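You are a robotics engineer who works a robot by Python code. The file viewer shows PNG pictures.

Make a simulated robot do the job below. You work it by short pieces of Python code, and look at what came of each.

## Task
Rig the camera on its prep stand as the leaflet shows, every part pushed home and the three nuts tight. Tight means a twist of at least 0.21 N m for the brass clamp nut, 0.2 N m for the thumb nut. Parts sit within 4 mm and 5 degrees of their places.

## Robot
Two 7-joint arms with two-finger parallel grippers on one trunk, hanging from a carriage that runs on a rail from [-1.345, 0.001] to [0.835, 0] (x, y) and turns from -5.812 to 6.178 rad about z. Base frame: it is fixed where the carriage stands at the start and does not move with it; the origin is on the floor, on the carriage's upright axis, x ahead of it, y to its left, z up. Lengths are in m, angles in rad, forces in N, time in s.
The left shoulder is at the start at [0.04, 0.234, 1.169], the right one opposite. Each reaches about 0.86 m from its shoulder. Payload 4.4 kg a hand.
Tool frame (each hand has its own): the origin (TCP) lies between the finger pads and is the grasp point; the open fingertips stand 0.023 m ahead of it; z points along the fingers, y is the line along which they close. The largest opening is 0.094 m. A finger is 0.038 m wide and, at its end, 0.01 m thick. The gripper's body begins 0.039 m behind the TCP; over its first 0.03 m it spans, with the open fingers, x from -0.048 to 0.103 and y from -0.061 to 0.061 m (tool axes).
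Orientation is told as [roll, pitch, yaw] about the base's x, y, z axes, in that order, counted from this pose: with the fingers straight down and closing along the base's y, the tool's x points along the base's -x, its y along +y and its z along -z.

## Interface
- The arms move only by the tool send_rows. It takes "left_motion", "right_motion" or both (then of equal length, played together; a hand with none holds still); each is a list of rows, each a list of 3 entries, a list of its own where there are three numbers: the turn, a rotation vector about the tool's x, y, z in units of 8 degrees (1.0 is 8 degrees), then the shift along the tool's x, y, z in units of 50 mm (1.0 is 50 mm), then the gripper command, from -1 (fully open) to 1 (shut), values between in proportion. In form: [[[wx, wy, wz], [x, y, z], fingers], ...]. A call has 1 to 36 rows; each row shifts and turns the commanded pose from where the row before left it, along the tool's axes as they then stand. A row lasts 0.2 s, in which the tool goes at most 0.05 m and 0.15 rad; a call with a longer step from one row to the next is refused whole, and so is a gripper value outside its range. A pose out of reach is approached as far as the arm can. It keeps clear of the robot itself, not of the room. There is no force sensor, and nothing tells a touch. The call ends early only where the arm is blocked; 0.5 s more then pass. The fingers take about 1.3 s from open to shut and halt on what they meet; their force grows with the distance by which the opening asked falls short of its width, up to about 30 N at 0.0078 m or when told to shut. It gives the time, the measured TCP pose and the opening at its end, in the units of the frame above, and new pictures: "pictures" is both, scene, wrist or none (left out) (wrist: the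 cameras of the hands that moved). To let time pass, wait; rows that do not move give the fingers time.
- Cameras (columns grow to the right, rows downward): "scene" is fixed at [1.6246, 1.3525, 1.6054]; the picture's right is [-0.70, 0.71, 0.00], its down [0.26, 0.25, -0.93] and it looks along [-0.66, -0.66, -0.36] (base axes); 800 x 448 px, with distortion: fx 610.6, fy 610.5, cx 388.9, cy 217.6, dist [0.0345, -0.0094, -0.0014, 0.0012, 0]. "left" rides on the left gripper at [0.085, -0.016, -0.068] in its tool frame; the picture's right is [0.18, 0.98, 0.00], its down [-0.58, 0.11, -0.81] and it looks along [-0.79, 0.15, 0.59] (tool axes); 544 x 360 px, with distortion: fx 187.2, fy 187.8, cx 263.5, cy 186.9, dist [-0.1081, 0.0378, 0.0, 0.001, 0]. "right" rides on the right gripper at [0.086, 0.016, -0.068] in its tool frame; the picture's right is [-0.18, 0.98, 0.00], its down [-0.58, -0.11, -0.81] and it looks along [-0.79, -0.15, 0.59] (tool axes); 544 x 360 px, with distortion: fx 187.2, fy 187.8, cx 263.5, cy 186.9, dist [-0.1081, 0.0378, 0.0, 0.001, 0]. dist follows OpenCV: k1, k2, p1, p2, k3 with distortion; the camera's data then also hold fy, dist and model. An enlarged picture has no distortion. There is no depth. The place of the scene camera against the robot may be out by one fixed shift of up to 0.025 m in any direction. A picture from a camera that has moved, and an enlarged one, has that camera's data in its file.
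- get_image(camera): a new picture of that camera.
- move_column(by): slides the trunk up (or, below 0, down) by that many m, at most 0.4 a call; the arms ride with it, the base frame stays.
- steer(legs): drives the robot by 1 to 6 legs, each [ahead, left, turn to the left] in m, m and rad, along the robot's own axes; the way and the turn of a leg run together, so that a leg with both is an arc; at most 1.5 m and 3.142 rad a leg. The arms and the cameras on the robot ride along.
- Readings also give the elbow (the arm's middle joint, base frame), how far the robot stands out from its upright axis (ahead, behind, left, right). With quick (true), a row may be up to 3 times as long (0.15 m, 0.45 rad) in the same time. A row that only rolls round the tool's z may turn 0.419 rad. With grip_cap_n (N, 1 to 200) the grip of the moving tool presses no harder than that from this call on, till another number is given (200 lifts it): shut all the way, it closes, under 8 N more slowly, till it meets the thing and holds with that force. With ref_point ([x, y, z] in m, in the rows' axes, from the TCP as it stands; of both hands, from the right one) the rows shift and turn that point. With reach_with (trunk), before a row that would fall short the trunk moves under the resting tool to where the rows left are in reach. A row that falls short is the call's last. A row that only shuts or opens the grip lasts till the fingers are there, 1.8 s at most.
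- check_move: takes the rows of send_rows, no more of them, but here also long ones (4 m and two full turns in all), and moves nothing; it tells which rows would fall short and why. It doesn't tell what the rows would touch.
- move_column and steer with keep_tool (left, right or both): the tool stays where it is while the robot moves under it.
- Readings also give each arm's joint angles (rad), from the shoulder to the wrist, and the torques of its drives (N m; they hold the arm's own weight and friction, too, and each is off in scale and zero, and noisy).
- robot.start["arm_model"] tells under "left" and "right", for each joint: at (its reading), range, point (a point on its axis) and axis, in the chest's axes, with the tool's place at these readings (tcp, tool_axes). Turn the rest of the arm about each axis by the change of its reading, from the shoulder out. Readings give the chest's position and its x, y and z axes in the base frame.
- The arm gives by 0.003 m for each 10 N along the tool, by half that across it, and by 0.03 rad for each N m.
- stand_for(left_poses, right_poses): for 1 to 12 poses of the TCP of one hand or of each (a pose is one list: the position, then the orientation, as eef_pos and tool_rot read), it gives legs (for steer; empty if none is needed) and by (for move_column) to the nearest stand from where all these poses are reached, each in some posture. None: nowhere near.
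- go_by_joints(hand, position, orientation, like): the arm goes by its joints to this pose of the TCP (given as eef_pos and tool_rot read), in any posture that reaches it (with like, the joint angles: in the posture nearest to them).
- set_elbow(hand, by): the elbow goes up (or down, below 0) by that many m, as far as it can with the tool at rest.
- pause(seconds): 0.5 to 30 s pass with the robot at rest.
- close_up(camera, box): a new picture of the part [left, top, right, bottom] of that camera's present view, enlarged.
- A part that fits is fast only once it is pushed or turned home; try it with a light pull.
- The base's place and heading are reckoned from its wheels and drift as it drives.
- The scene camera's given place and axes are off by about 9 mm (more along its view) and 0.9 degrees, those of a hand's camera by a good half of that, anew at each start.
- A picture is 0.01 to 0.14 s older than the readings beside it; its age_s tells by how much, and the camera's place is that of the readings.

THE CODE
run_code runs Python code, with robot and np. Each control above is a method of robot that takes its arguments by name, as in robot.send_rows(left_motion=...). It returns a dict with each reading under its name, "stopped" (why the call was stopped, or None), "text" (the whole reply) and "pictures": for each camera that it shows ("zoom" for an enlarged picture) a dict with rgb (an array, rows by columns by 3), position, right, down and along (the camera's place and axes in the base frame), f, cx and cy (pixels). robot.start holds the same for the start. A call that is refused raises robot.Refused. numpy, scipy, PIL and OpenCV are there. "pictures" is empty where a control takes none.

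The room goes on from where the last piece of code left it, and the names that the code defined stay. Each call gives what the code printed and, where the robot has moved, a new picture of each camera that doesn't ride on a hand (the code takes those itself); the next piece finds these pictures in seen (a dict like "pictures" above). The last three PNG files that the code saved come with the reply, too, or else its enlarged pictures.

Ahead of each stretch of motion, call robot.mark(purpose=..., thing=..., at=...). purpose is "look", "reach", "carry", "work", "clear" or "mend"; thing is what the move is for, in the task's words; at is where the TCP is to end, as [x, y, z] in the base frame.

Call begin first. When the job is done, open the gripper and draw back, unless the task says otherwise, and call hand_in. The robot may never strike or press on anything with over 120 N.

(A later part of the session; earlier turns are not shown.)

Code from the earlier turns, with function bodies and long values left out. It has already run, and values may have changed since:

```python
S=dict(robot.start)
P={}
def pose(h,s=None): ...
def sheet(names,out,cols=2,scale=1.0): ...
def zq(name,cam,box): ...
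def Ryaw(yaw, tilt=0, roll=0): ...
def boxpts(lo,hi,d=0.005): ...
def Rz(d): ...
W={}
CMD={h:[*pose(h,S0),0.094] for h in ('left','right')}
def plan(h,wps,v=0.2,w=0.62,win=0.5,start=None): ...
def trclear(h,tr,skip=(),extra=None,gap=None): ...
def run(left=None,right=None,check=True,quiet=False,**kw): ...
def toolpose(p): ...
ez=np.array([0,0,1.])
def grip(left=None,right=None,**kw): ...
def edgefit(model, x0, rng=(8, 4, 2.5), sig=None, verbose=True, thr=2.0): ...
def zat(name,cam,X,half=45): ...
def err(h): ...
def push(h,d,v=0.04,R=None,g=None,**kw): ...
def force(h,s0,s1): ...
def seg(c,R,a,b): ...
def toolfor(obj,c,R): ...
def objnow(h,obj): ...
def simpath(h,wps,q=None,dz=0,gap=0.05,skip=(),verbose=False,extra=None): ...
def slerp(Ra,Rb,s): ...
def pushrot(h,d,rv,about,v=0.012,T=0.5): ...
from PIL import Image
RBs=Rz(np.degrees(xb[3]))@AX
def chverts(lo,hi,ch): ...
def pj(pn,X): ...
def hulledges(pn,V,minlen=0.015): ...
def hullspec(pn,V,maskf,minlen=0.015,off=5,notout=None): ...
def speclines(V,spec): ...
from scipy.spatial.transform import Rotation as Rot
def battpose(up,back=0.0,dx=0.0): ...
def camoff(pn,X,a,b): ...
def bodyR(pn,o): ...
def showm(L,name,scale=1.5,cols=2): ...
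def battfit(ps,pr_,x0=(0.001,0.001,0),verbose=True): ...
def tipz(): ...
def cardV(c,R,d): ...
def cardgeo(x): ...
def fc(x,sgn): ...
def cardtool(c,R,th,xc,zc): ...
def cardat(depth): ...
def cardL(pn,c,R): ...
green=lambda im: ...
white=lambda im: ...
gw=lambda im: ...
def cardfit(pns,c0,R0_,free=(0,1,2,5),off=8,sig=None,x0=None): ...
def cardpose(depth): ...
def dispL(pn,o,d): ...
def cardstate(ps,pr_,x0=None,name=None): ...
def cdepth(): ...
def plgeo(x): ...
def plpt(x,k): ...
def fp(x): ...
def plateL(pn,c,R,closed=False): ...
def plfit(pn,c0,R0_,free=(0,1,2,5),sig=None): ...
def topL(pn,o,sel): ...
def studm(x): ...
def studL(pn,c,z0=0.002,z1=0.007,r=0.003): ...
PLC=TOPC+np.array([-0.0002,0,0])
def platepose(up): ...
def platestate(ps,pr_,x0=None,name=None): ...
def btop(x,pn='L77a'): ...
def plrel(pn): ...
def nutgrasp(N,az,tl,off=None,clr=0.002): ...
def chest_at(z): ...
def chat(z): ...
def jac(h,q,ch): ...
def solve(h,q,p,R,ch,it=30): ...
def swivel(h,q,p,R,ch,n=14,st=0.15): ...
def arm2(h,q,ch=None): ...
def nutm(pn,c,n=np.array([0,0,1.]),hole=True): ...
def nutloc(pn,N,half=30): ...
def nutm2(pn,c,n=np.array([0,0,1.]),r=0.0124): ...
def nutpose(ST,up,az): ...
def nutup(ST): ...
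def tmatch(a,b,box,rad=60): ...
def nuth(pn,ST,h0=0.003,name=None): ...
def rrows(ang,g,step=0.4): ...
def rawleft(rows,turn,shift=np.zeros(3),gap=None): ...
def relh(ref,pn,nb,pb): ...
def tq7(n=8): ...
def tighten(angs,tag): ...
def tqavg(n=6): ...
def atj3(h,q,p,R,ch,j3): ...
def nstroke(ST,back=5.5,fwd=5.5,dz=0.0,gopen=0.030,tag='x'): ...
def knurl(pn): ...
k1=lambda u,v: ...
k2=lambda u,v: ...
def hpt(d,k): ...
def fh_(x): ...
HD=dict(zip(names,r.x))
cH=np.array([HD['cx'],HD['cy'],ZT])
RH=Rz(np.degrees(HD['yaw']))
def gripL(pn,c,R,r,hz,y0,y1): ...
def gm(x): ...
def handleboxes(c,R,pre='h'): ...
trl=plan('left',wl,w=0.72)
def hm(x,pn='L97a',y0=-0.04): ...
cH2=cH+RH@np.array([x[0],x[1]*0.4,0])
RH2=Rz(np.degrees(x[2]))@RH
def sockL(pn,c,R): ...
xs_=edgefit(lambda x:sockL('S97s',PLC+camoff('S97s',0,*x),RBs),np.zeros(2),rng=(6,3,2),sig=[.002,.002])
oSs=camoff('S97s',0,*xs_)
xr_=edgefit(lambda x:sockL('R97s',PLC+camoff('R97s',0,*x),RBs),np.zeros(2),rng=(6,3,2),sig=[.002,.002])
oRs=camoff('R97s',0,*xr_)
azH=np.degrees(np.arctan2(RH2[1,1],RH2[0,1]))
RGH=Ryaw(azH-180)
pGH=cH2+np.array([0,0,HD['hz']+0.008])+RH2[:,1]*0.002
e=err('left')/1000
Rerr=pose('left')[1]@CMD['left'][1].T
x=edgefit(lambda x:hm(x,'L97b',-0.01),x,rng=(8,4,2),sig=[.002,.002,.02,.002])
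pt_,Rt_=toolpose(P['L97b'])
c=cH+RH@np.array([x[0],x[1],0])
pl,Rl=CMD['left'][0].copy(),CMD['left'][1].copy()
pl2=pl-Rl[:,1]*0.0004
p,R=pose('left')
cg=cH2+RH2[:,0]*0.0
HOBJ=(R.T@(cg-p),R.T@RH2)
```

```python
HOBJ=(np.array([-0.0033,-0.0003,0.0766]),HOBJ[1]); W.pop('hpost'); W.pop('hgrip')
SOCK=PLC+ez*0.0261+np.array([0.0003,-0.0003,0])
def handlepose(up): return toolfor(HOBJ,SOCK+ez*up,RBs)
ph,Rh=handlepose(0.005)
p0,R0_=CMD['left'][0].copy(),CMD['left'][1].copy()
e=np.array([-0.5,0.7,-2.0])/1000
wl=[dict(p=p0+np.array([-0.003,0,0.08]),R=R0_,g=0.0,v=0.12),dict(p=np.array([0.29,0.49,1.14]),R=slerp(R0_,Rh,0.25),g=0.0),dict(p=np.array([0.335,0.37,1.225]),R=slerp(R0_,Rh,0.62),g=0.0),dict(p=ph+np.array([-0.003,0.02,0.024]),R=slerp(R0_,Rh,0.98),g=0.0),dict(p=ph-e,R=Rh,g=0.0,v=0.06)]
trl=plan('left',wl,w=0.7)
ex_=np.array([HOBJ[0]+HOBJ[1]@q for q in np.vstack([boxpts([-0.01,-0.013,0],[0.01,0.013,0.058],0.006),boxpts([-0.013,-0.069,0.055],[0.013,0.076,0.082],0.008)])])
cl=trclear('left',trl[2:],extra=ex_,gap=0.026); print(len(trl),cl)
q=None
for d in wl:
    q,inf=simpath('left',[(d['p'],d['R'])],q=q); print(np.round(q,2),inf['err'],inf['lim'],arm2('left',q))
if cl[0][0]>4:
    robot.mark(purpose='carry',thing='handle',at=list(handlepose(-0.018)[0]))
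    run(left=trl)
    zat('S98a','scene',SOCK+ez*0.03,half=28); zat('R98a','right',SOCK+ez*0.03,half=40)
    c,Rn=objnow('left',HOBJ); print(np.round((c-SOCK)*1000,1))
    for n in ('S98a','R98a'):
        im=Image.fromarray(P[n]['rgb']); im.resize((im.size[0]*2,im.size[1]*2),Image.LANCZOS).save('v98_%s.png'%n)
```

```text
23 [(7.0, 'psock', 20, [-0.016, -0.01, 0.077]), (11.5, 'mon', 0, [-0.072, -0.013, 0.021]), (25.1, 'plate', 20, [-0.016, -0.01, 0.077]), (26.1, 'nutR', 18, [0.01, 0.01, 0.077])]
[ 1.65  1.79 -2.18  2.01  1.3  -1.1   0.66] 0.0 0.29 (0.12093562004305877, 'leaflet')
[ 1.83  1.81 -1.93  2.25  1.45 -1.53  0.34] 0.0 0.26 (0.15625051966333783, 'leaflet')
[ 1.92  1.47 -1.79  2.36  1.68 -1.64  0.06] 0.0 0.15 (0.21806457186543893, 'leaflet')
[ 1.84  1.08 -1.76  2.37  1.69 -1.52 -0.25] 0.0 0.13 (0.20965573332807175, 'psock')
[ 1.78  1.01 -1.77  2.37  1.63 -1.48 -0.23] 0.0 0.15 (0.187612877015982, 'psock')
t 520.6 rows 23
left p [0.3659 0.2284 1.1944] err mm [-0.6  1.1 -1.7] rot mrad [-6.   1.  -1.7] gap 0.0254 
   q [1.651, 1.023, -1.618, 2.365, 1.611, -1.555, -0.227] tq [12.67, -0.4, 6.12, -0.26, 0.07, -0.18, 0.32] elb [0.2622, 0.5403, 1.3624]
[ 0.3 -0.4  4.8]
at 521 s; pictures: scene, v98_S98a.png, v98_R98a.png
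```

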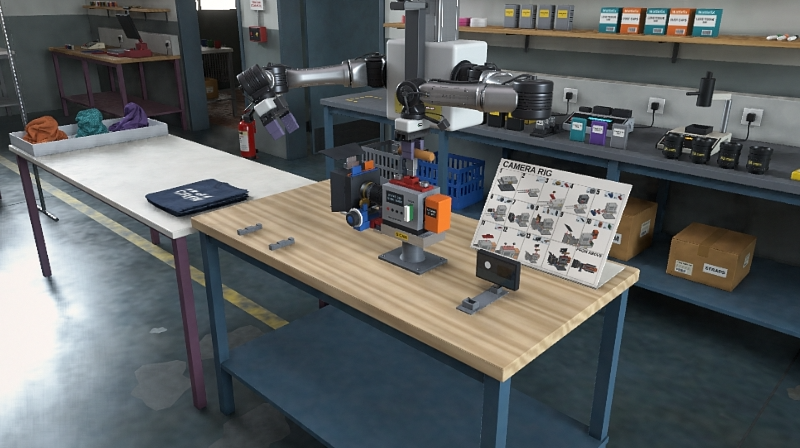

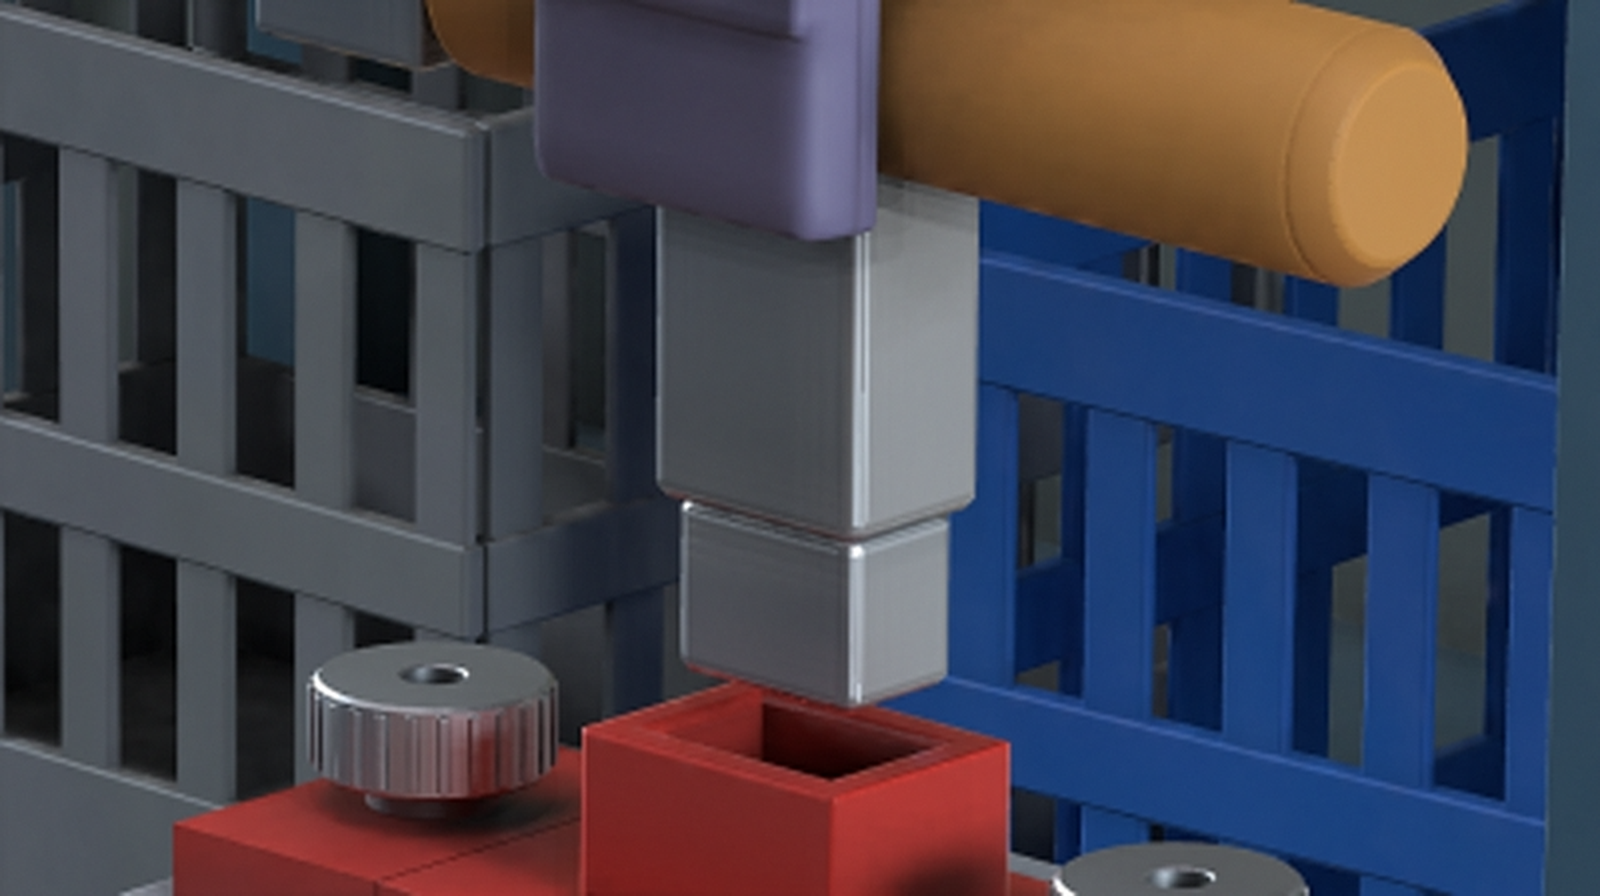

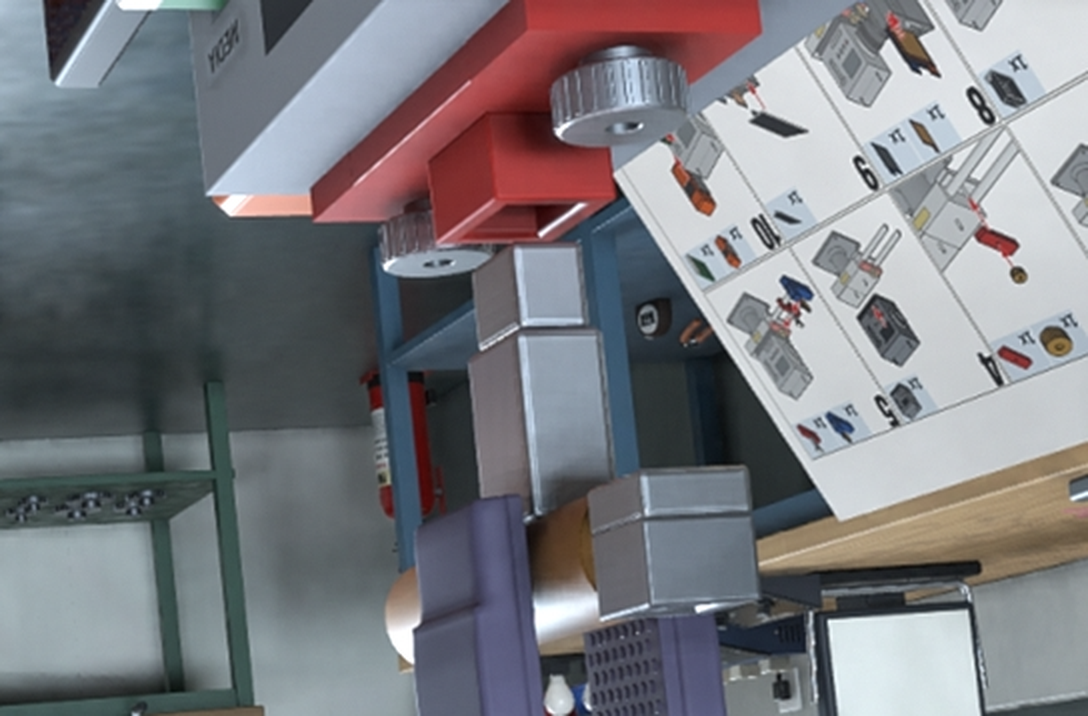

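```python
def vsil(pn,c,R,a,b,z0,z1,ch=0.0006):
    "the two outermost upright edges of a chamfered box"
    V=np.array([[sx*(a-(ch if k else 0)),sy*(b-(0 if k else ch)),(z0+z1)/2] for sx in (1,-1) for sy in (1,-1) for k in (0,1)])
    u=pj(pn,c+V@R.T)[:,0]
    return [(pn,seg(c,R,(V[i,0],V[i,1],z0),(V[i,0],V[i,1],z1))) for i in (u.argmin(),u.argmax())]
def handlestate(ps,pr_,x0=None,name=None):
    oS_=camoff(ps,0,*edgefit(lambda x:sockL(ps,SOCK-ez*0.0261+camoff(ps,0,*x),RBs),np.zeros(2),rng=(5,3,2),sig=[.002,.002],verbose=False))
    oR_=camoff(pr_,0,*edgefit(lambda x:sockL(pr_,SOCK-ez*0.0261+camoff(pr_,0,*x),RBs),np.zeros(2),rng=(5,3,2),sig=[.002,.002],verbose=False))
    c0,Rh0=objnow('left',HOBJ); up=c0[2]-SOCK[2]; z0=max(0.002,0.006-up)
    def geo(x): return c0+x[:3],Rot.from_rotvec([x[3],x[4],0]).as_matrix()@Rh0
    def m(x):
        c,R=geo(x); L=[]
        for pn,o in ((ps,oS_),(pr_,oR_)):
            if z0<0.012: L+=vsil(pn,c+o,R,x[5],x[6],z0+(0.004 if pn==pr_ else 0),0.016)
            L+=vsil(pn,c+o,R,x[7],x[8],0.021,0.046)
        L+=[(ps,seg(c+oS_,R,(0,0.025,HD['hz']-0.0),(0,0.06,HD['hz'])))][:0]+gripL(ps,c+oS_,R,0.013,HD['hz'],0.03,0.06)
        return L
    x=edgefit(m,np.array([0,0.002,0,0,0,0.0075,0.0115,0.0098,0.0133]) if x0 is None else x0,rng=(10,5,2.5),sig=[.003,.003,.003,.02,.02,.001,.001,.001,.001])
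    c,R=geo(x); print('tenon vs socket',np.round(RBs.T@(c-SOCK)*1000,1),'rot',np.round(Rot.from_matrix(RBs.T@R).as_rotvec()*1000,1),'offs',np.round(oS_*1000,1),np.round(oR_*1000,1))
    if name: showm(m(x)+sockL(ps,SOCK-ez*0.0261+oS_,RBs)+sockL(pr_,SOCK-ez*0.0261+oR_,RBs),name,cols=1)
    return c,R,x
c,R,x=handlestate('S98a','R98a',name='v98_fit')
```

```text
fit [-0.      0.0027  0.0022  0.      0.0085  0.0071  0.0124  0.0088  0.0143] med|r| [0.0, 0.2, 0.2, 0.2, 0.1, 0.0, 0.1, 0.1, 0.0, None]
tenon vs socket [0.3 2.3 7.1] rot [-5.  9. -1.] offs [-0.1  0.2 -0.1] [ 0.6  0.2 -0.1]
at 521 s; pictures: v98_fit.png
```

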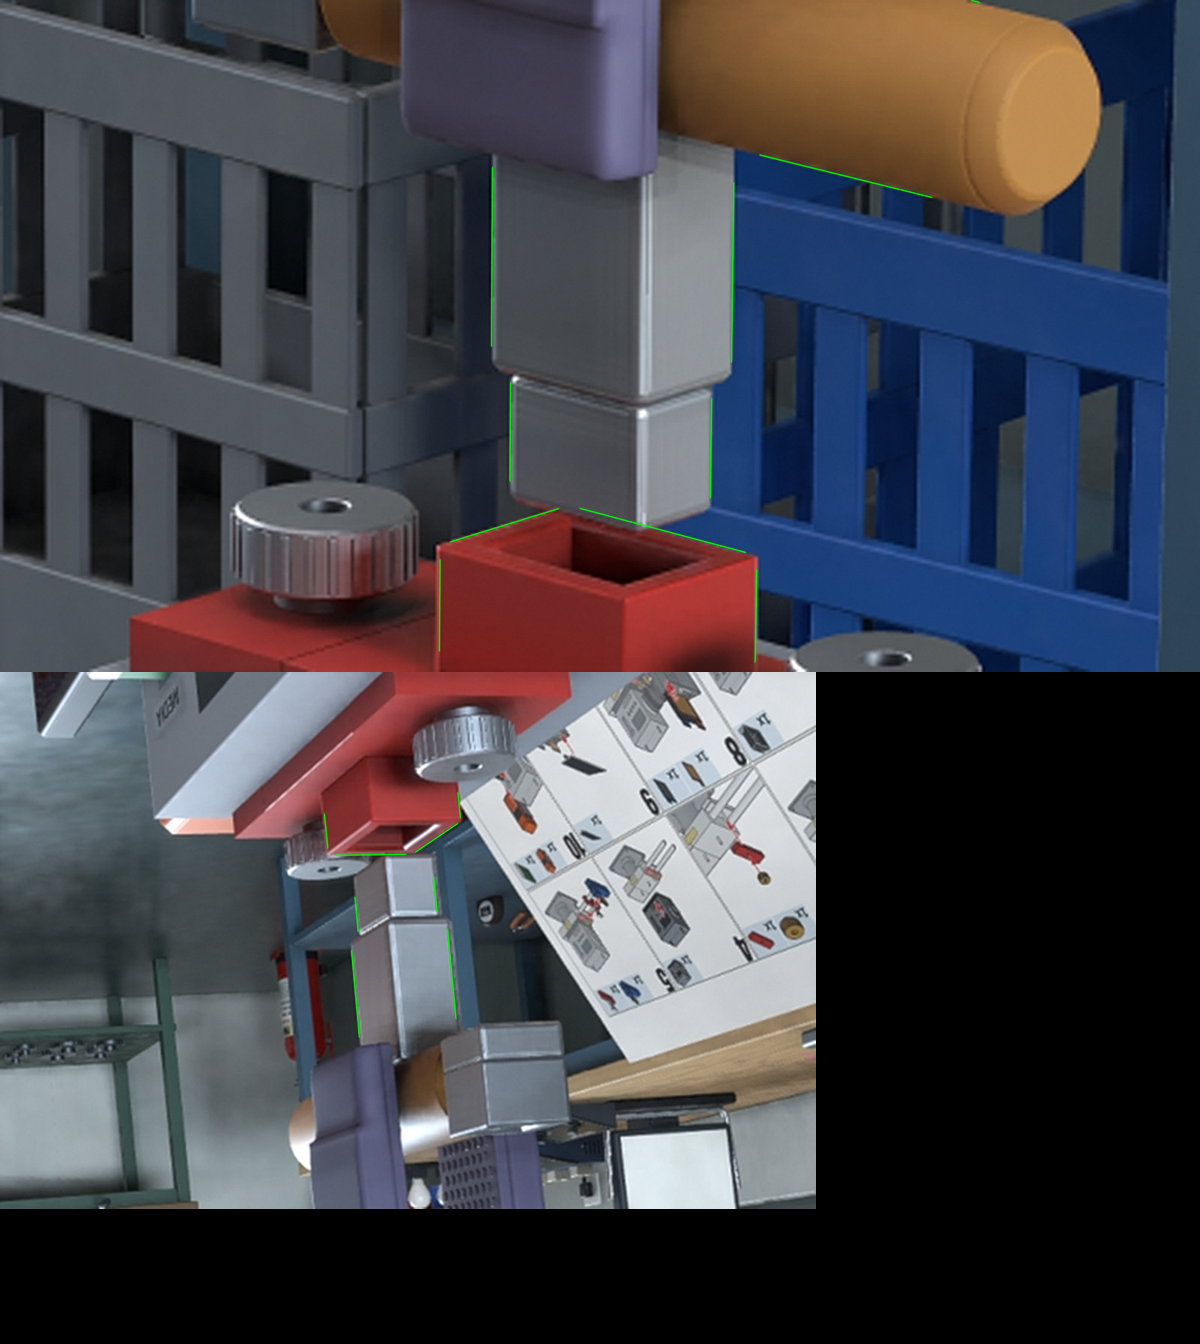

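```python
pushrot('left',np.array([-0.0003,-0.0023,-0.0045]),np.array([0.005,-0.008,0.001]),c,v=0.02)
s0=dict(S); e0=err('left').copy()
zq('S99a','scene',P['S98a']['box']); zq('R99a','right',P['R98a']['box'])
c,R,x=handlestate('S99a','R99a',x0=x,name='v99_fit')
```

```text
fit [-0.0001  0.0026  0.0023 -0.0011  0.0088  0.0071  0.0123  0.0088  0.0143] med|r| [0.0, 0.0, 0.3, 0.2, 0.2, 0.2, 0.0, 0.1, 0.2, 0.3]
tenon vs socket [0.  0.  2.6] rot [1.3 2.5 0.7] offs [-0.1  0.2 -0.1] [ 0.5  0.2 -0.3]
at 522 s; pictures: scene, v99_fit.png
```

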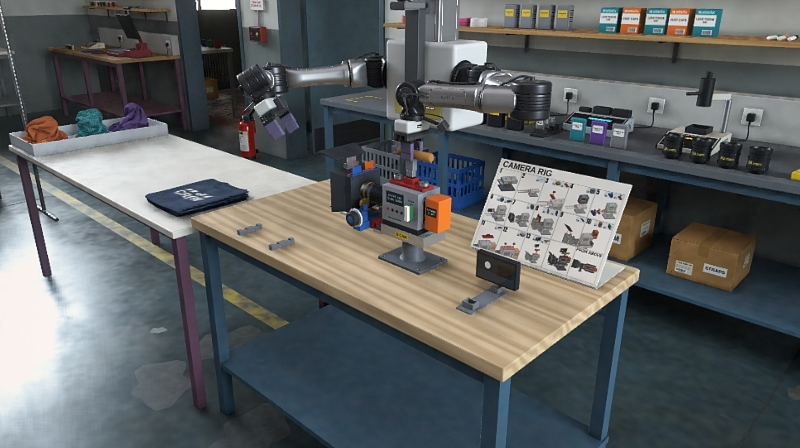

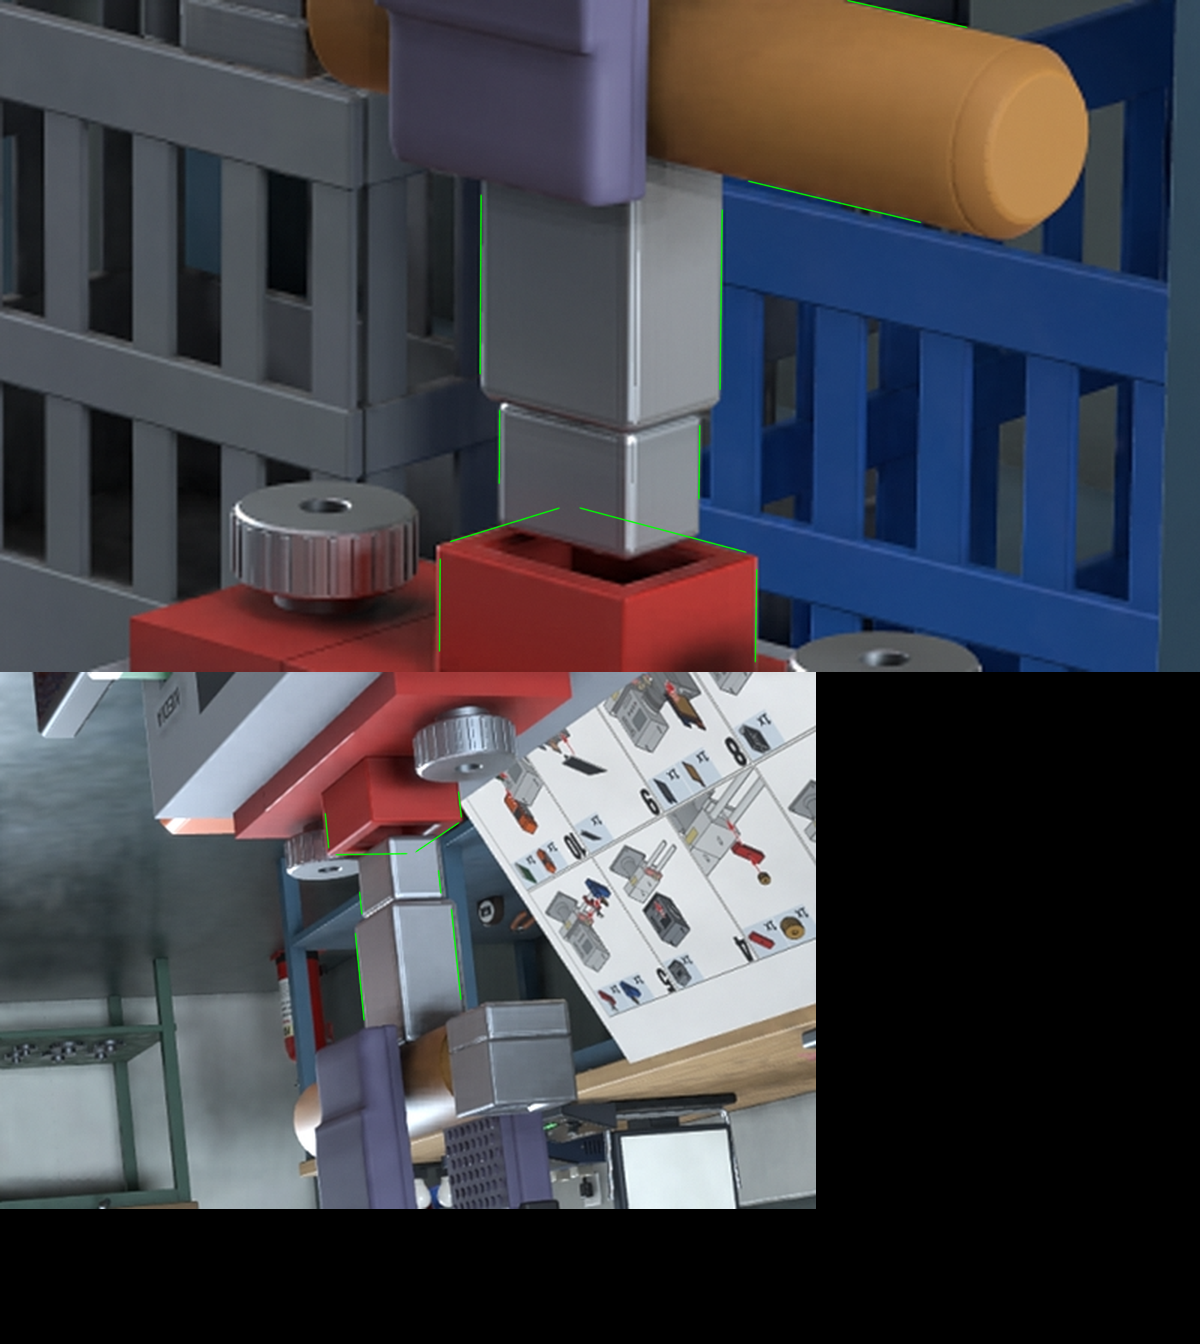

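```python
mm3=np.linalg.norm(SOCK-P['S98a']['position'])/P['S98a']['f']*1000/np.cos(np.radians(15))
def hdrop(n):
    zq(n,'scene',P['S98a']['box']); d=tmatch('S99a',n,[600,30,735,165],130); return np.round(d[1]*mm3,2),np.round(d[0]*mm3,2),d[2]
push('left',np.array([0,0,-0.008]),v=0.025); F=force('left',s0,S); print(F,err('left')-e0,hdrop('S99b'))
if hdrop('S99b')[0]>6.5:
    push('left',np.array([0,0,-0.012]),v=0.03); F=force('left',s0,S); print(F,err('left')-e0,hdrop('S99c'))
    robot.mark(purpose='work',thing='handle',at=list(handlepose(-0.018)[0]))
    push('left',np.array([0,0,-0.0035]),v=0.015); F=force('left',s0,S); print(F,err('left')-e0,hdrop('S99d'))
zq('S99e','scene',P['S98a']['box']); zq('R99e','right',P['R98a']['box'])
sheet(['S99e','R99e'],'v99_e',cols=1,scale=1.5)
```

```text
push [ 0.  0. -8.] lag change [0.3 0.2 0.1] pos [0.3659 0.2255 1.1815] gap 0.0254 tq [12.32, -0.93, 5.71, -0.45, 0.09, 0.07, 0.25]
[ 0.6 -1.8 -2.6  0.1  0.   0. ] [0.2732 0.2016 0.0538] (np.float64(8.8), np.float64(-0.46), np.float64(0.97))
push [  0.   0. -12.] lag change [-0.4  0.3  0. ] pos [0.3655 0.2258 1.1696] gap 0.0254 tq [11.49, -0.92, 5.72, 1.18, 0.41, 0.09, 0.33]
[-3.6 -2.5 -2.5  0.1 -0.3  0.1] [-0.0828  0.5117  0.0892] (np.float64(21.03), np.float64(-0.64), np.float64(0.94))
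push [ 0.   0.  -3.5] lag change [ 0.1 -0.   3.5] pos [0.3656 0.2258 1.1696] gap 0.0254 tq [9.51, 0.44, 4.41, -0.25, -0.17, 0.11, 0.22]
[ 0.1  0.1 -9.3 -0.2 -0.3 -0. ] [0.0046 0.5094 3.5889] (np.float64(21.07), np.float64(-0.64), np.float64(0.95))
at 525 s; pictures: scene, v99_e.png
```

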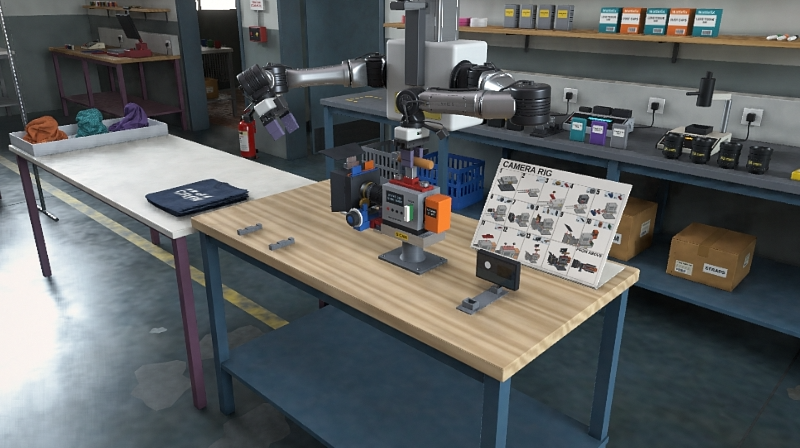

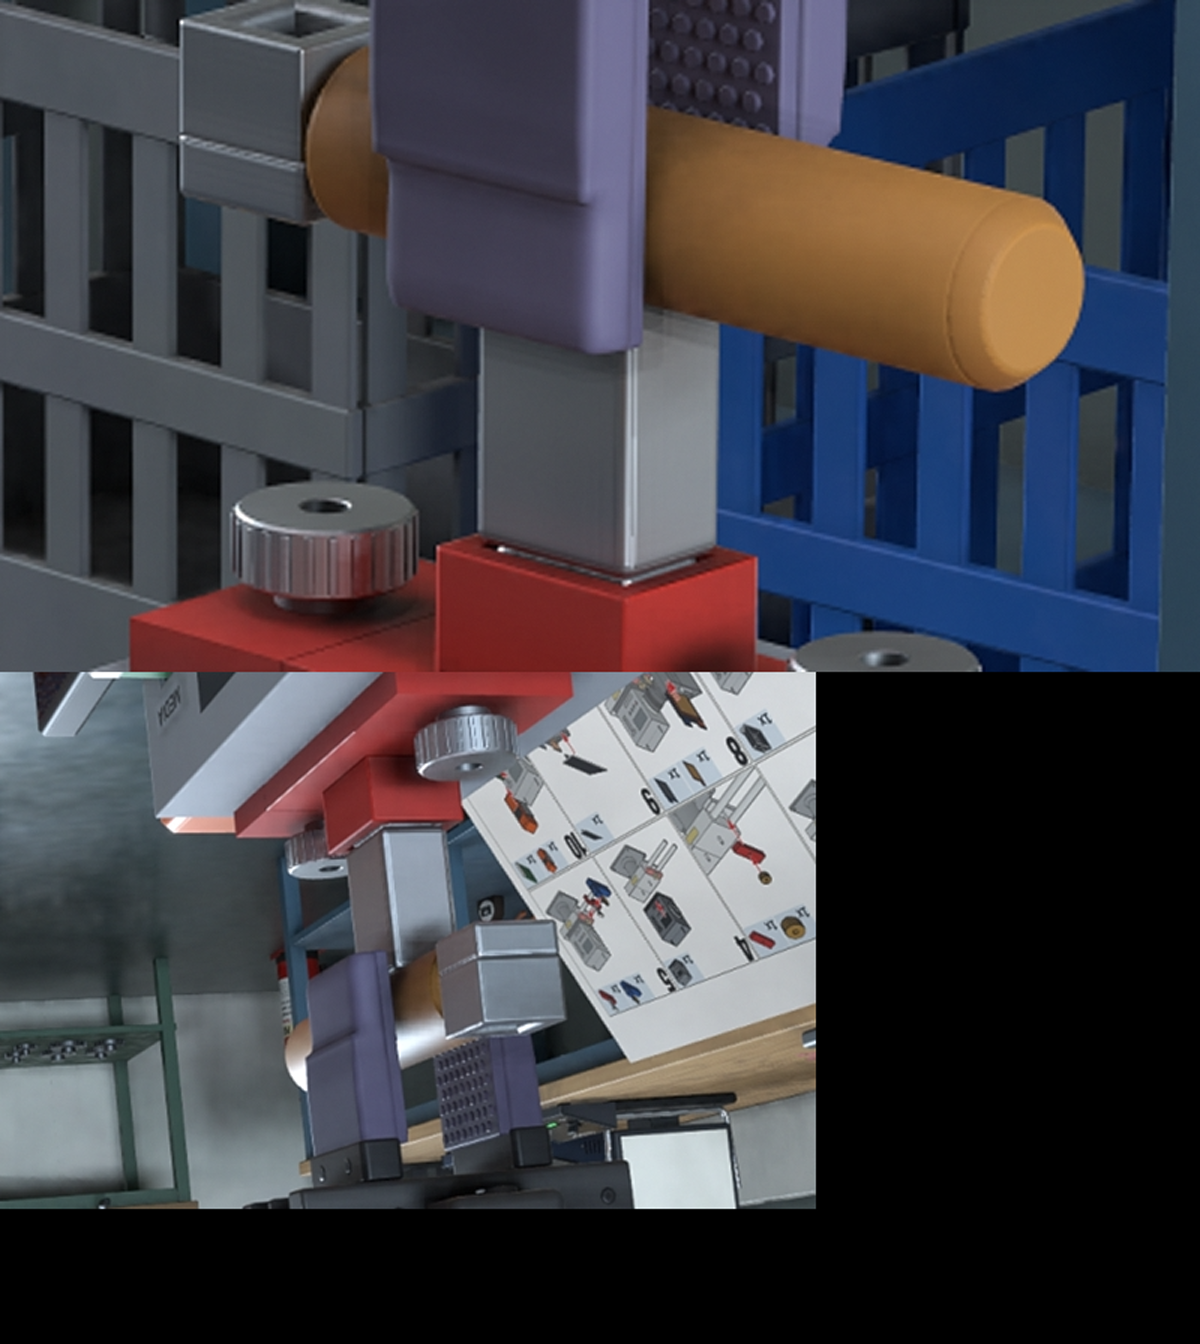

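```python
HFOOT=SOCK-ez*0.018
handleboxes(HFOOT+ez*0.001,RBs)
dark=lambda im:(im.max(-1)<75)&(im[...,2]>=im[...,0]-6)
def monV(c,R,d): return c+chverts([-d[0]/2,-d[1]/2,0],[d[0]/2,d[1]/2,d[2]],0.003)@R.T
def mongeo(x): return np.array(x[:3]),Rot.from_rotvec([x[3],x[4],x[5]]).as_matrix()
xM=np.array([0.366,0.5395,0.884,0,0,0,0.02,0.127,0.077])
pns=('S96m','L26m','L97a','L63')
L=[]
for pn in pns:
    V=monV(*mongeo(xM),xM[6:]); L+=[(pn,V[[i,j]]) for i,j in hulledges(pn,V,0)]
showm([l for l in L if l[0] in pns[:3]],'v100_a',scale=1.2)
```

```text
at 525 s; pictures: v100_a.png
```

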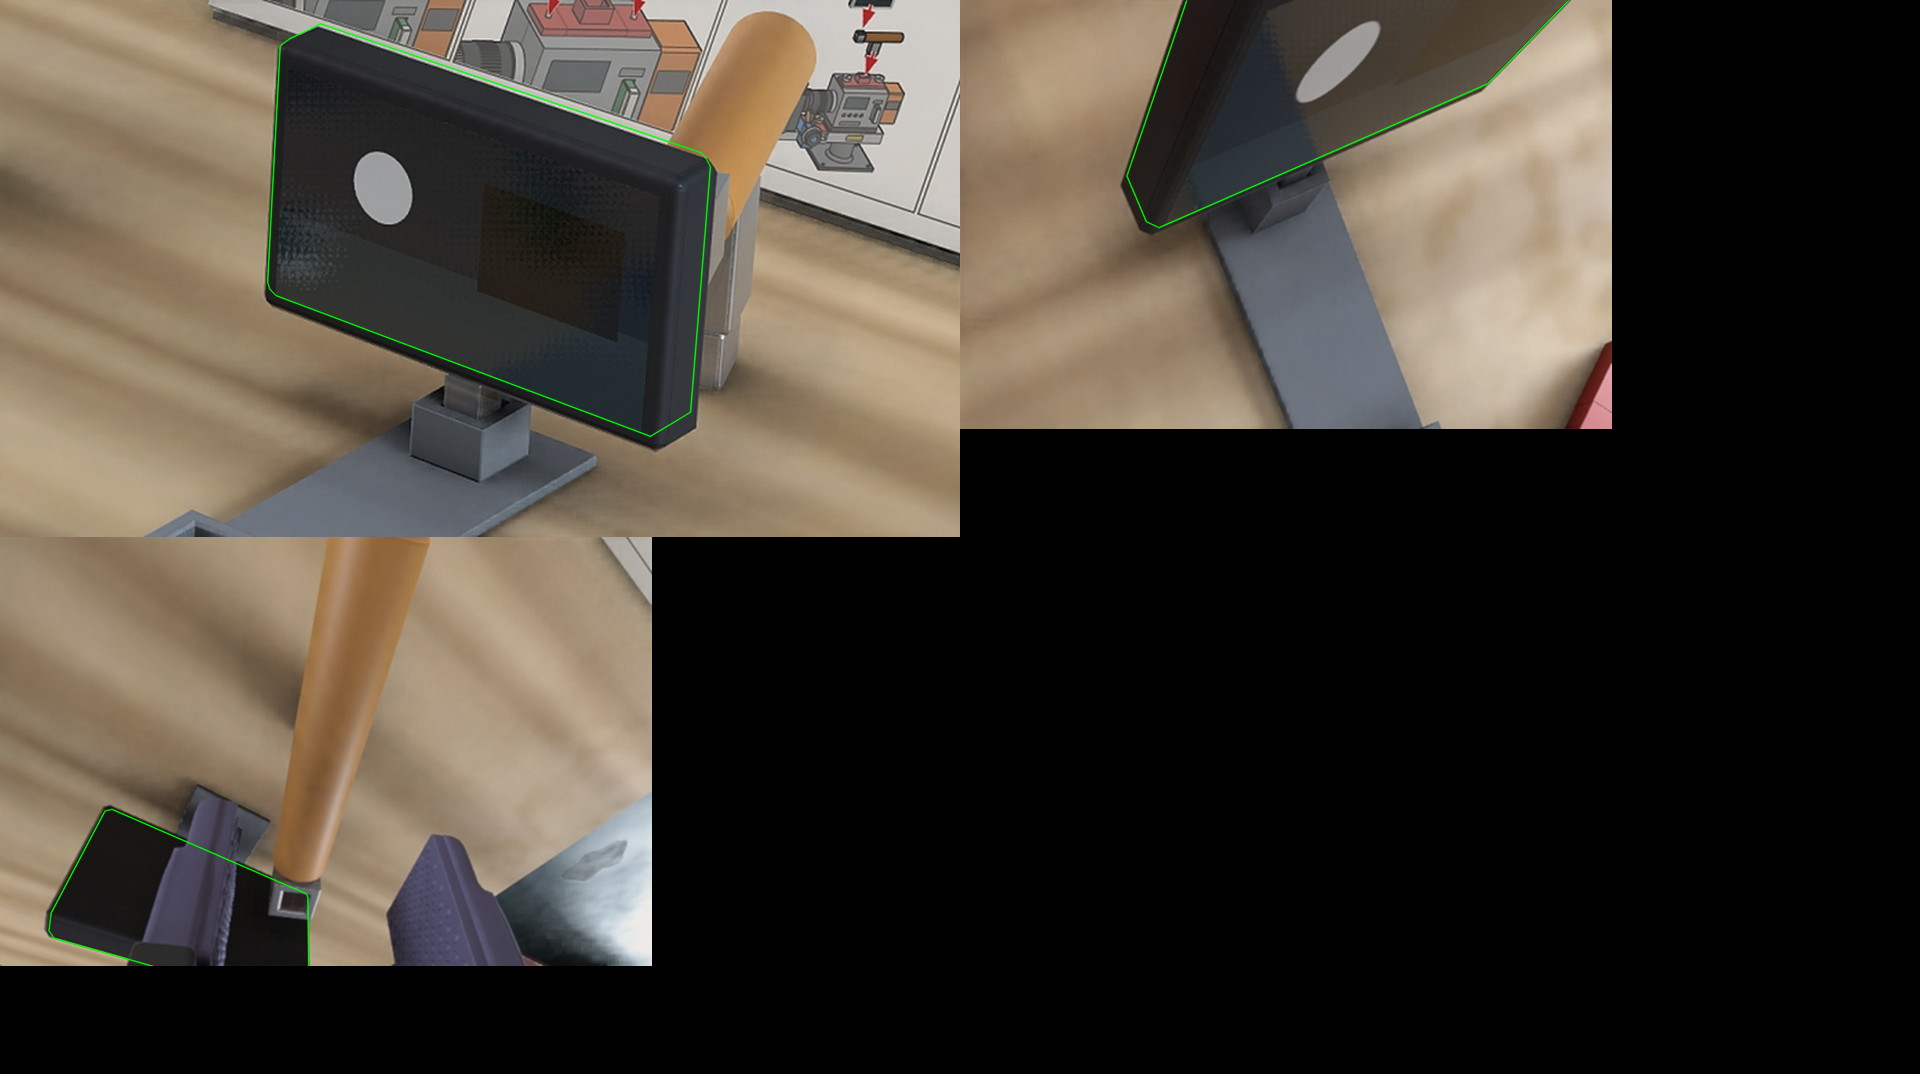

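```python
zq('S100m','scene',P['S96m']['box']); zat('R100m','right',np.array([0.366,0.52,0.92]),half=36)
dark=lambda im:(im.max(-1)<95)&(im[...,2]>=im[...,0]-22)
xM=np.array([0.366,0.5400,0.8815,-0.005,0,0,0.02,0.130,0.0785]); pns=('S100m','L26m','L97a')
for it in range(2):
    spec=sum([hullspec(pn,monV(*mongeo(xM),xM[6:]),dark,minlen=0.012,off=7 if it==0 else 4) for pn in pns],[])
    xM=edgefit(lambda x:speclines(monV(*mongeo(x),x[6:]),spec),xM,rng=(7,4,2.5),sig=[.005,.005,.005,.03,.03,.03,.003,.005,.005])
print(np.round(xM*1000,1))
cM,RM=mongeo(xM); MD=xM[6:].copy()
showm(speclines(monV(cM,RM,MD),spec)+[('R100m',monV(cM,RM,MD)[[i,j]]) for i,j in hulledges('R100m',monV(cM,RM,MD),0)],'v100_b',scale=1.2)
zat('S100s','scene',cM-ez*0.012,half=12); Image.fromarray(P['S100s']['rgb']).resize((1600,896),Image.LANCZOS).save('v100_s.png')
```

```text
fit [ 0.3664  0.5403  0.8804  0.0057 -0.0056 -0.0073  0.0191  0.131   0.0798] med|r| [0.4, 0.3, 0.5, 0.3, 0.0, 0.0, 0.3, 0.5, 0.3, 1.2, 1.2, 2.3, 0.7, 0.2]
fit [ 0.3661  0.5401  0.8802  0.0012 -0.0055 -0.0021  0.0194  0.1305  0.0798] med|r| [0.3, 0.3, 0.2, 0.0, 0.1, 0.2, 0.2, 0.0, 0.5, 0.3, 1.2, 1.4, 2.3, 1.2, 0.3]
[366.1 540.1 880.2   1.2  -5.5  -2.1  19.4 130.5  79.8]
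at 525 s; pictures: v100_b.png, v100_s.png
```

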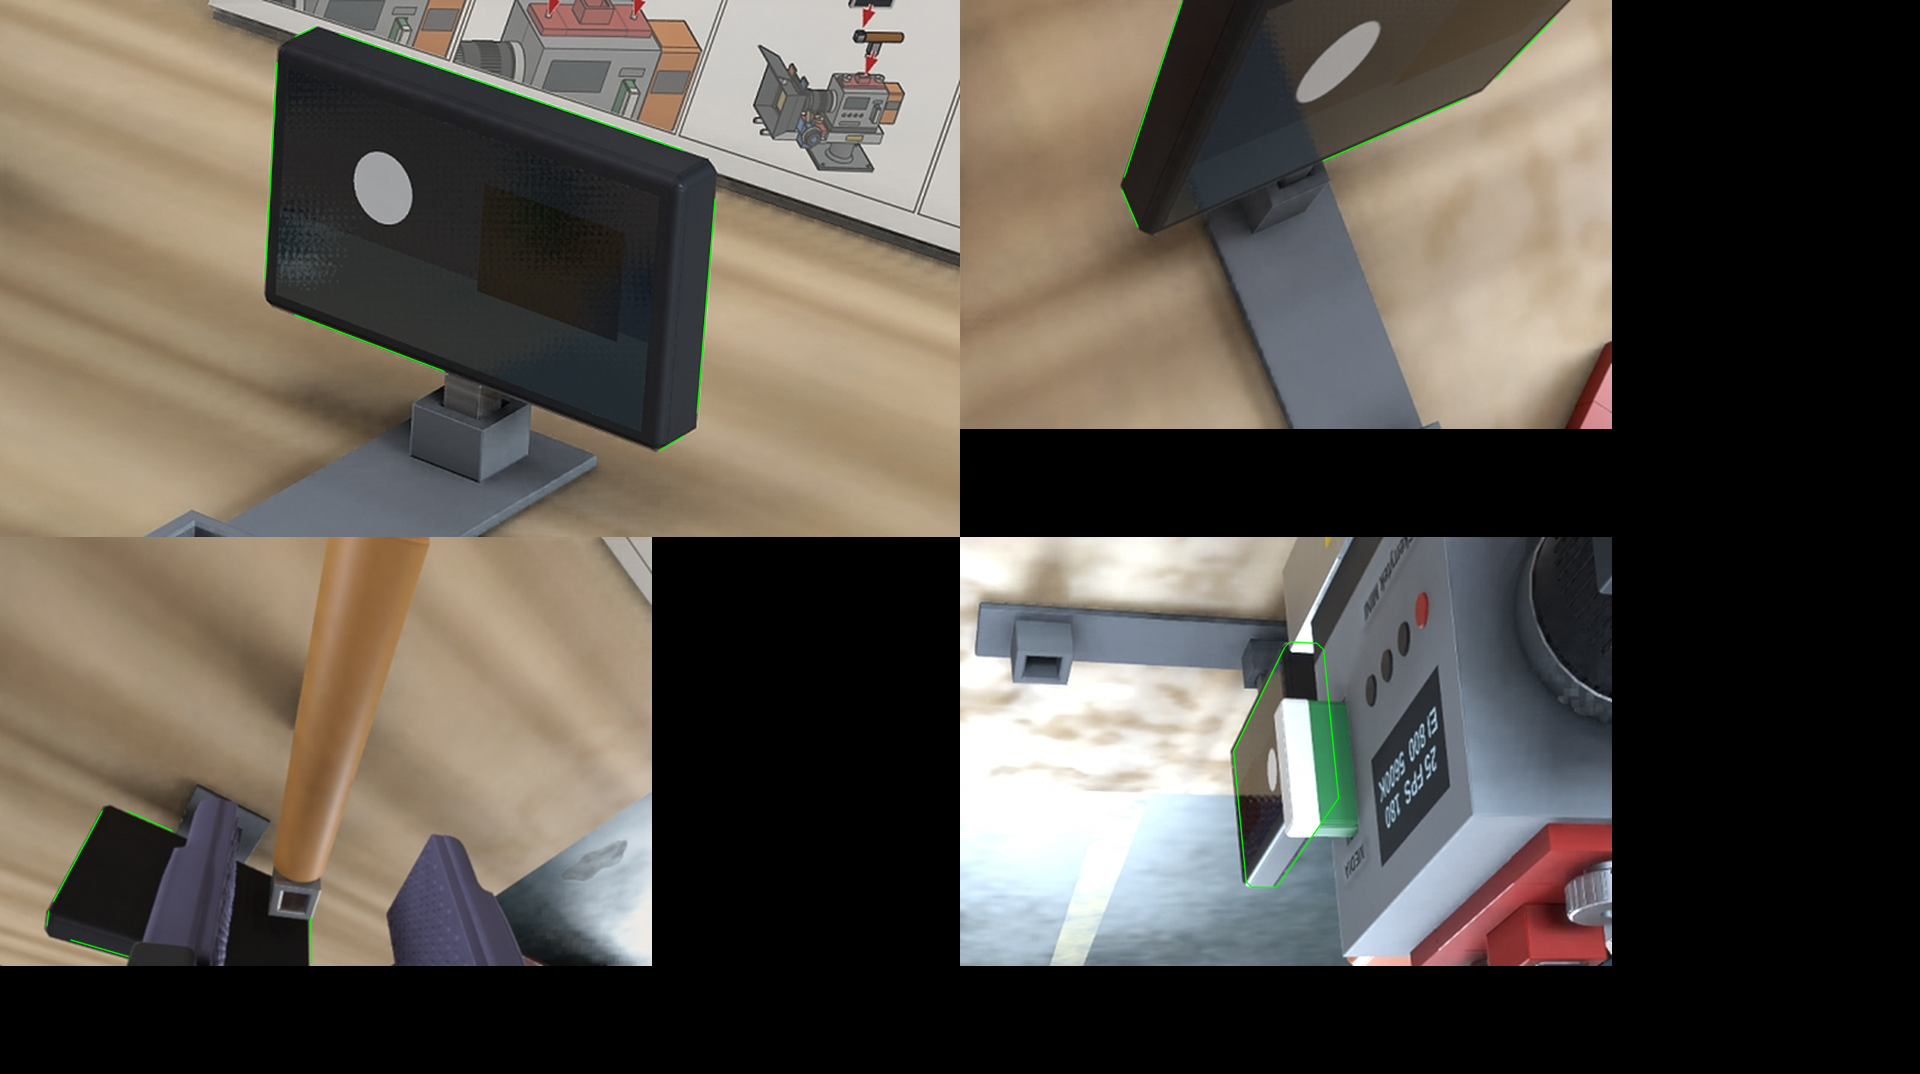

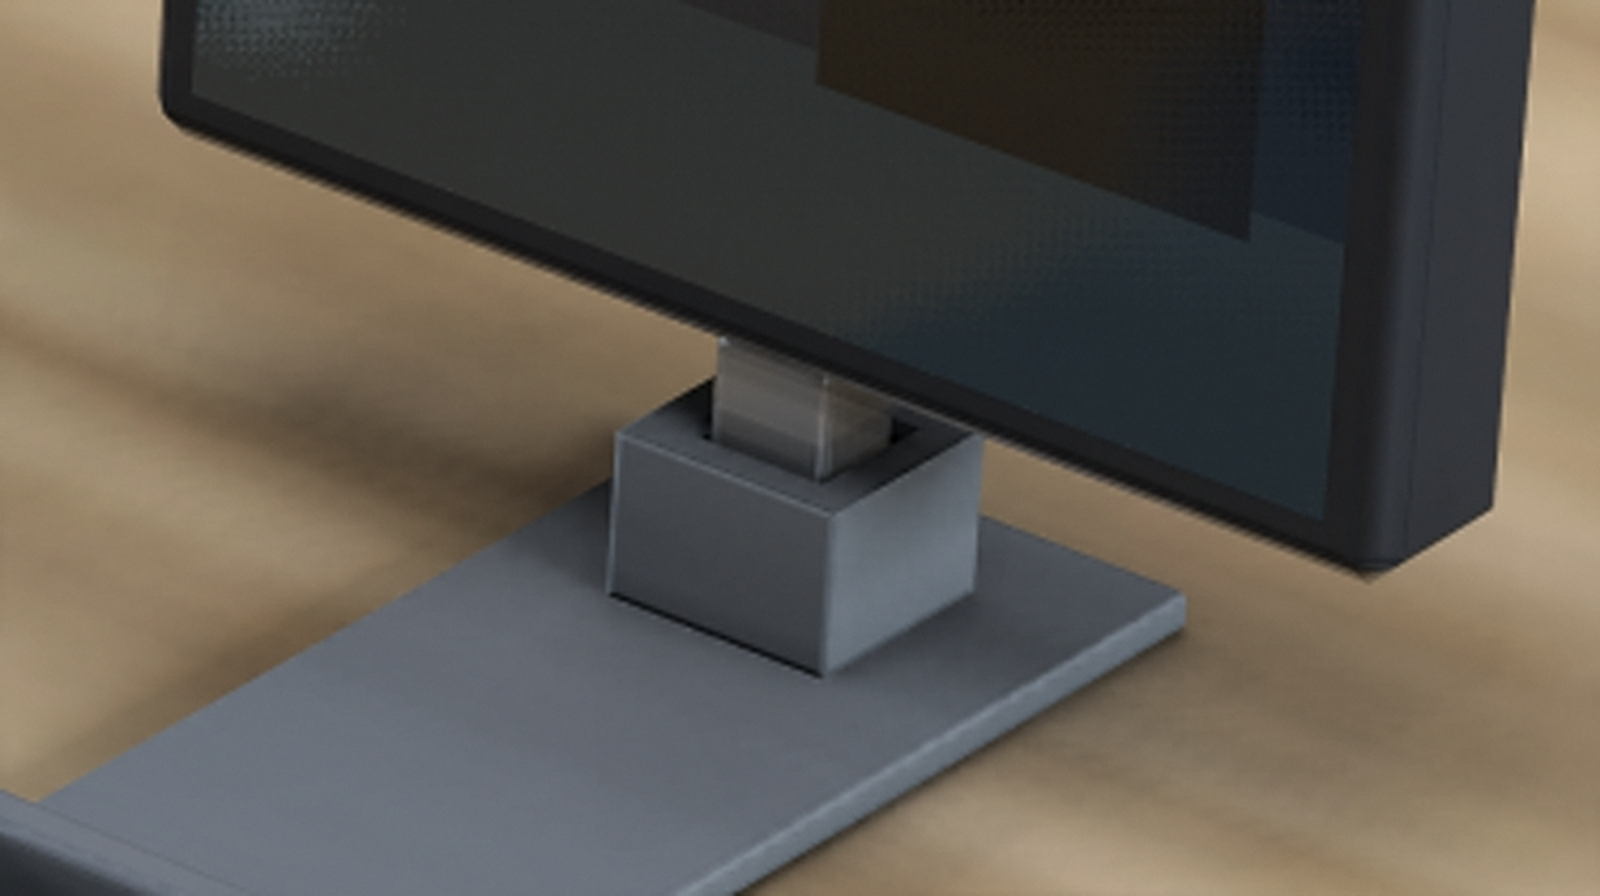

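```python
W['mon']=(np.array([-0.01,-0.0653,-0.0]),np.array([0.01,0.0653,0.08]),cM,RM)
pGM=cM+RM@np.array([0,0,0.070]); RGM=Ryaw(90-180)
MS=HFOOT+RBs@np.array([0,-0.057,0.0828])
pl,Rl=CMD['left'][0].copy(),CMD['left'][1].copy(); pl2=pl+ez*0.0032
e=np.array([-1.0,0.3,-1.5])/1000
wl=[dict(p=pl2+ez*0.04,R=Rl,g=0.044,v=0.12),dict(p=np.array([0.367,0.35,1.19]),R=RGM,g=0.044),dict(p=np.array([0.367,0.50,1.07]),R=RGM,g=0.044),dict(p=pGM-e+ez*0.055,R=RGM,g=0.044),dict(p=pGM-e,R=RGM,g=0.044,v=0.08)]
trl=plan('left',wl,start=(pl2,Rl,0.044)) if False else None
q=None
for d in wl+[dict(p=pGM+ez*0.1,R=RGM),dict(p=np.array([0.366,0.42,1.27]),R=RGM),dict(p=np.array([0.366,0.28,1.305]),R=RGM),dict(p=MS+ez*0.102,R=RGM),dict(p=MS+ez*0.08,R=RGM)]:
    q,inf=simpath('left',[(d['p'],d['R'])],q=q); print(np.round(d['p'],3),np.round(q,2),inf['err'],inf['lim'],arm2('left',q))
```

```text
[0.366 0.225 1.211] [ 1.69  1.01 -1.61  2.37  1.65 -1.58 -0.21] 0.0 0.14 (0.1377928787371251, 'hgrip')
[0.367 0.35  1.19 ] [ 1.66  1.36 -1.64  2.29  1.6  -1.57 -0.63] 0.0 0.15 (0.12324364999175044, 'hgrip')
[0.367 0.5   1.07 ] [ 1.43  1.55 -1.76  1.99  1.43 -1.27 -1.12] 0.0 0.26 (0.14830101808082308, 'hgrip')
[0.367 0.54  1.007] [ 1.32  1.52 -1.82  1.82  1.42 -1.09 -1.23] 0.0 0.61 (0.14874495493960782, 'batt')
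[0.367 0.54  0.952] [ 1.22  1.44 -1.87  1.73  1.4  -0.95 -1.22] 0.0 0.7 (0.09549243627982229, 'mon')
[0.366 0.54  1.05 ] [ 1.37  1.57 -1.76  1.88  1.45 -1.2  -1.24] 0.0 0.64 (0.17182047358422403, 'batt')
[0.366 0.42  1.27 ] [ 1.71  1.47 -1.44  2.17  1.74 -1.79 -0.86] 0.0 0.22 (0.21355196318753444, 'leaflet')
[0.366 0.28  1.305] [ 1.79  1.14 -1.41  2.28  1.88 -1.78 -0.39] 0.0 0.21 (0.23149984457947703, 'hgrip')
[0.366 0.168 1.279] [ 1.74  0.82 -1.43  2.3   1.83 -1.69 -0.07] 0.0 0.21 (0.19807763076087603, 'hgrip')
[0.366 0.168 1.257] [ 1.7   0.83 -1.45  2.31  1.77 -1.67 -0.07] 0.0 0.2 (0.18234454504900974, 'hgrip')
at 525 s; pictures: none, as the robot has not moved
```

```python
import inspect
print(CMD['left'][0], CMD['left'][2], pose('left')[0], err('left'))
print(cM, RM, MD, pGM, MS)
for w in wl: print({k:(np.round(v,4).tolist() if k!='R' else '') for k,v in w.items()})
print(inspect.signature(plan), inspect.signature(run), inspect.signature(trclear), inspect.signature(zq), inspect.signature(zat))
print(list(W.keys()))
print(W['mon'], W['holder'], W['hgrip'])
```

```text
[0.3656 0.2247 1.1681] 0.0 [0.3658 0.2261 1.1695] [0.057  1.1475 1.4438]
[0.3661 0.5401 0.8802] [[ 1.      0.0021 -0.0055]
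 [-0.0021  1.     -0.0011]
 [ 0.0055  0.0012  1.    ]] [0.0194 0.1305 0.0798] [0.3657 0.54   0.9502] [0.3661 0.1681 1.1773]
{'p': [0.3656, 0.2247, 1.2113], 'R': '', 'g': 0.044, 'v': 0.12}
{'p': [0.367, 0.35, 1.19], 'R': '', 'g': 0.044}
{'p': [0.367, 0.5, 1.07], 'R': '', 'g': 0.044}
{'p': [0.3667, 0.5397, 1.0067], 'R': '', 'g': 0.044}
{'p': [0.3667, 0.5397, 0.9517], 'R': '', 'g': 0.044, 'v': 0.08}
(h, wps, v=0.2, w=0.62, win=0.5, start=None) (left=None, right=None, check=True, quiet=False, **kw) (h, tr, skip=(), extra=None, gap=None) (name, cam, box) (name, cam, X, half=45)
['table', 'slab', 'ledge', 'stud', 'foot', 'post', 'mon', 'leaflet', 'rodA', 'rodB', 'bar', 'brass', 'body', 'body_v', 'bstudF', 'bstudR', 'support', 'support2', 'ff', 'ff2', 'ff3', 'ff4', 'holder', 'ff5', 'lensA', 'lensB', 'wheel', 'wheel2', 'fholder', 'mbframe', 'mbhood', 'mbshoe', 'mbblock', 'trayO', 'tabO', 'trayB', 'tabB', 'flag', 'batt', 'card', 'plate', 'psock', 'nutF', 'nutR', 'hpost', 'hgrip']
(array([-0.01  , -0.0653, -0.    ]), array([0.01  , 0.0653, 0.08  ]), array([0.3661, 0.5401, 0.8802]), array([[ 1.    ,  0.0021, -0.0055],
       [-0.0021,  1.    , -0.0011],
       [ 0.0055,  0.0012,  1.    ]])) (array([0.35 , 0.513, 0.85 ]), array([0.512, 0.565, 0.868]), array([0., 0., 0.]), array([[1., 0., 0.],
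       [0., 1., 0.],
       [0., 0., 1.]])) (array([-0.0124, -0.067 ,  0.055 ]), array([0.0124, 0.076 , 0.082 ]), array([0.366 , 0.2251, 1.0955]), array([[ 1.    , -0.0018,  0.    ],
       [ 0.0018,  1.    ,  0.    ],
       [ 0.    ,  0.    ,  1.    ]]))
at 525 s; pictures: none, as the robot has not moved
```

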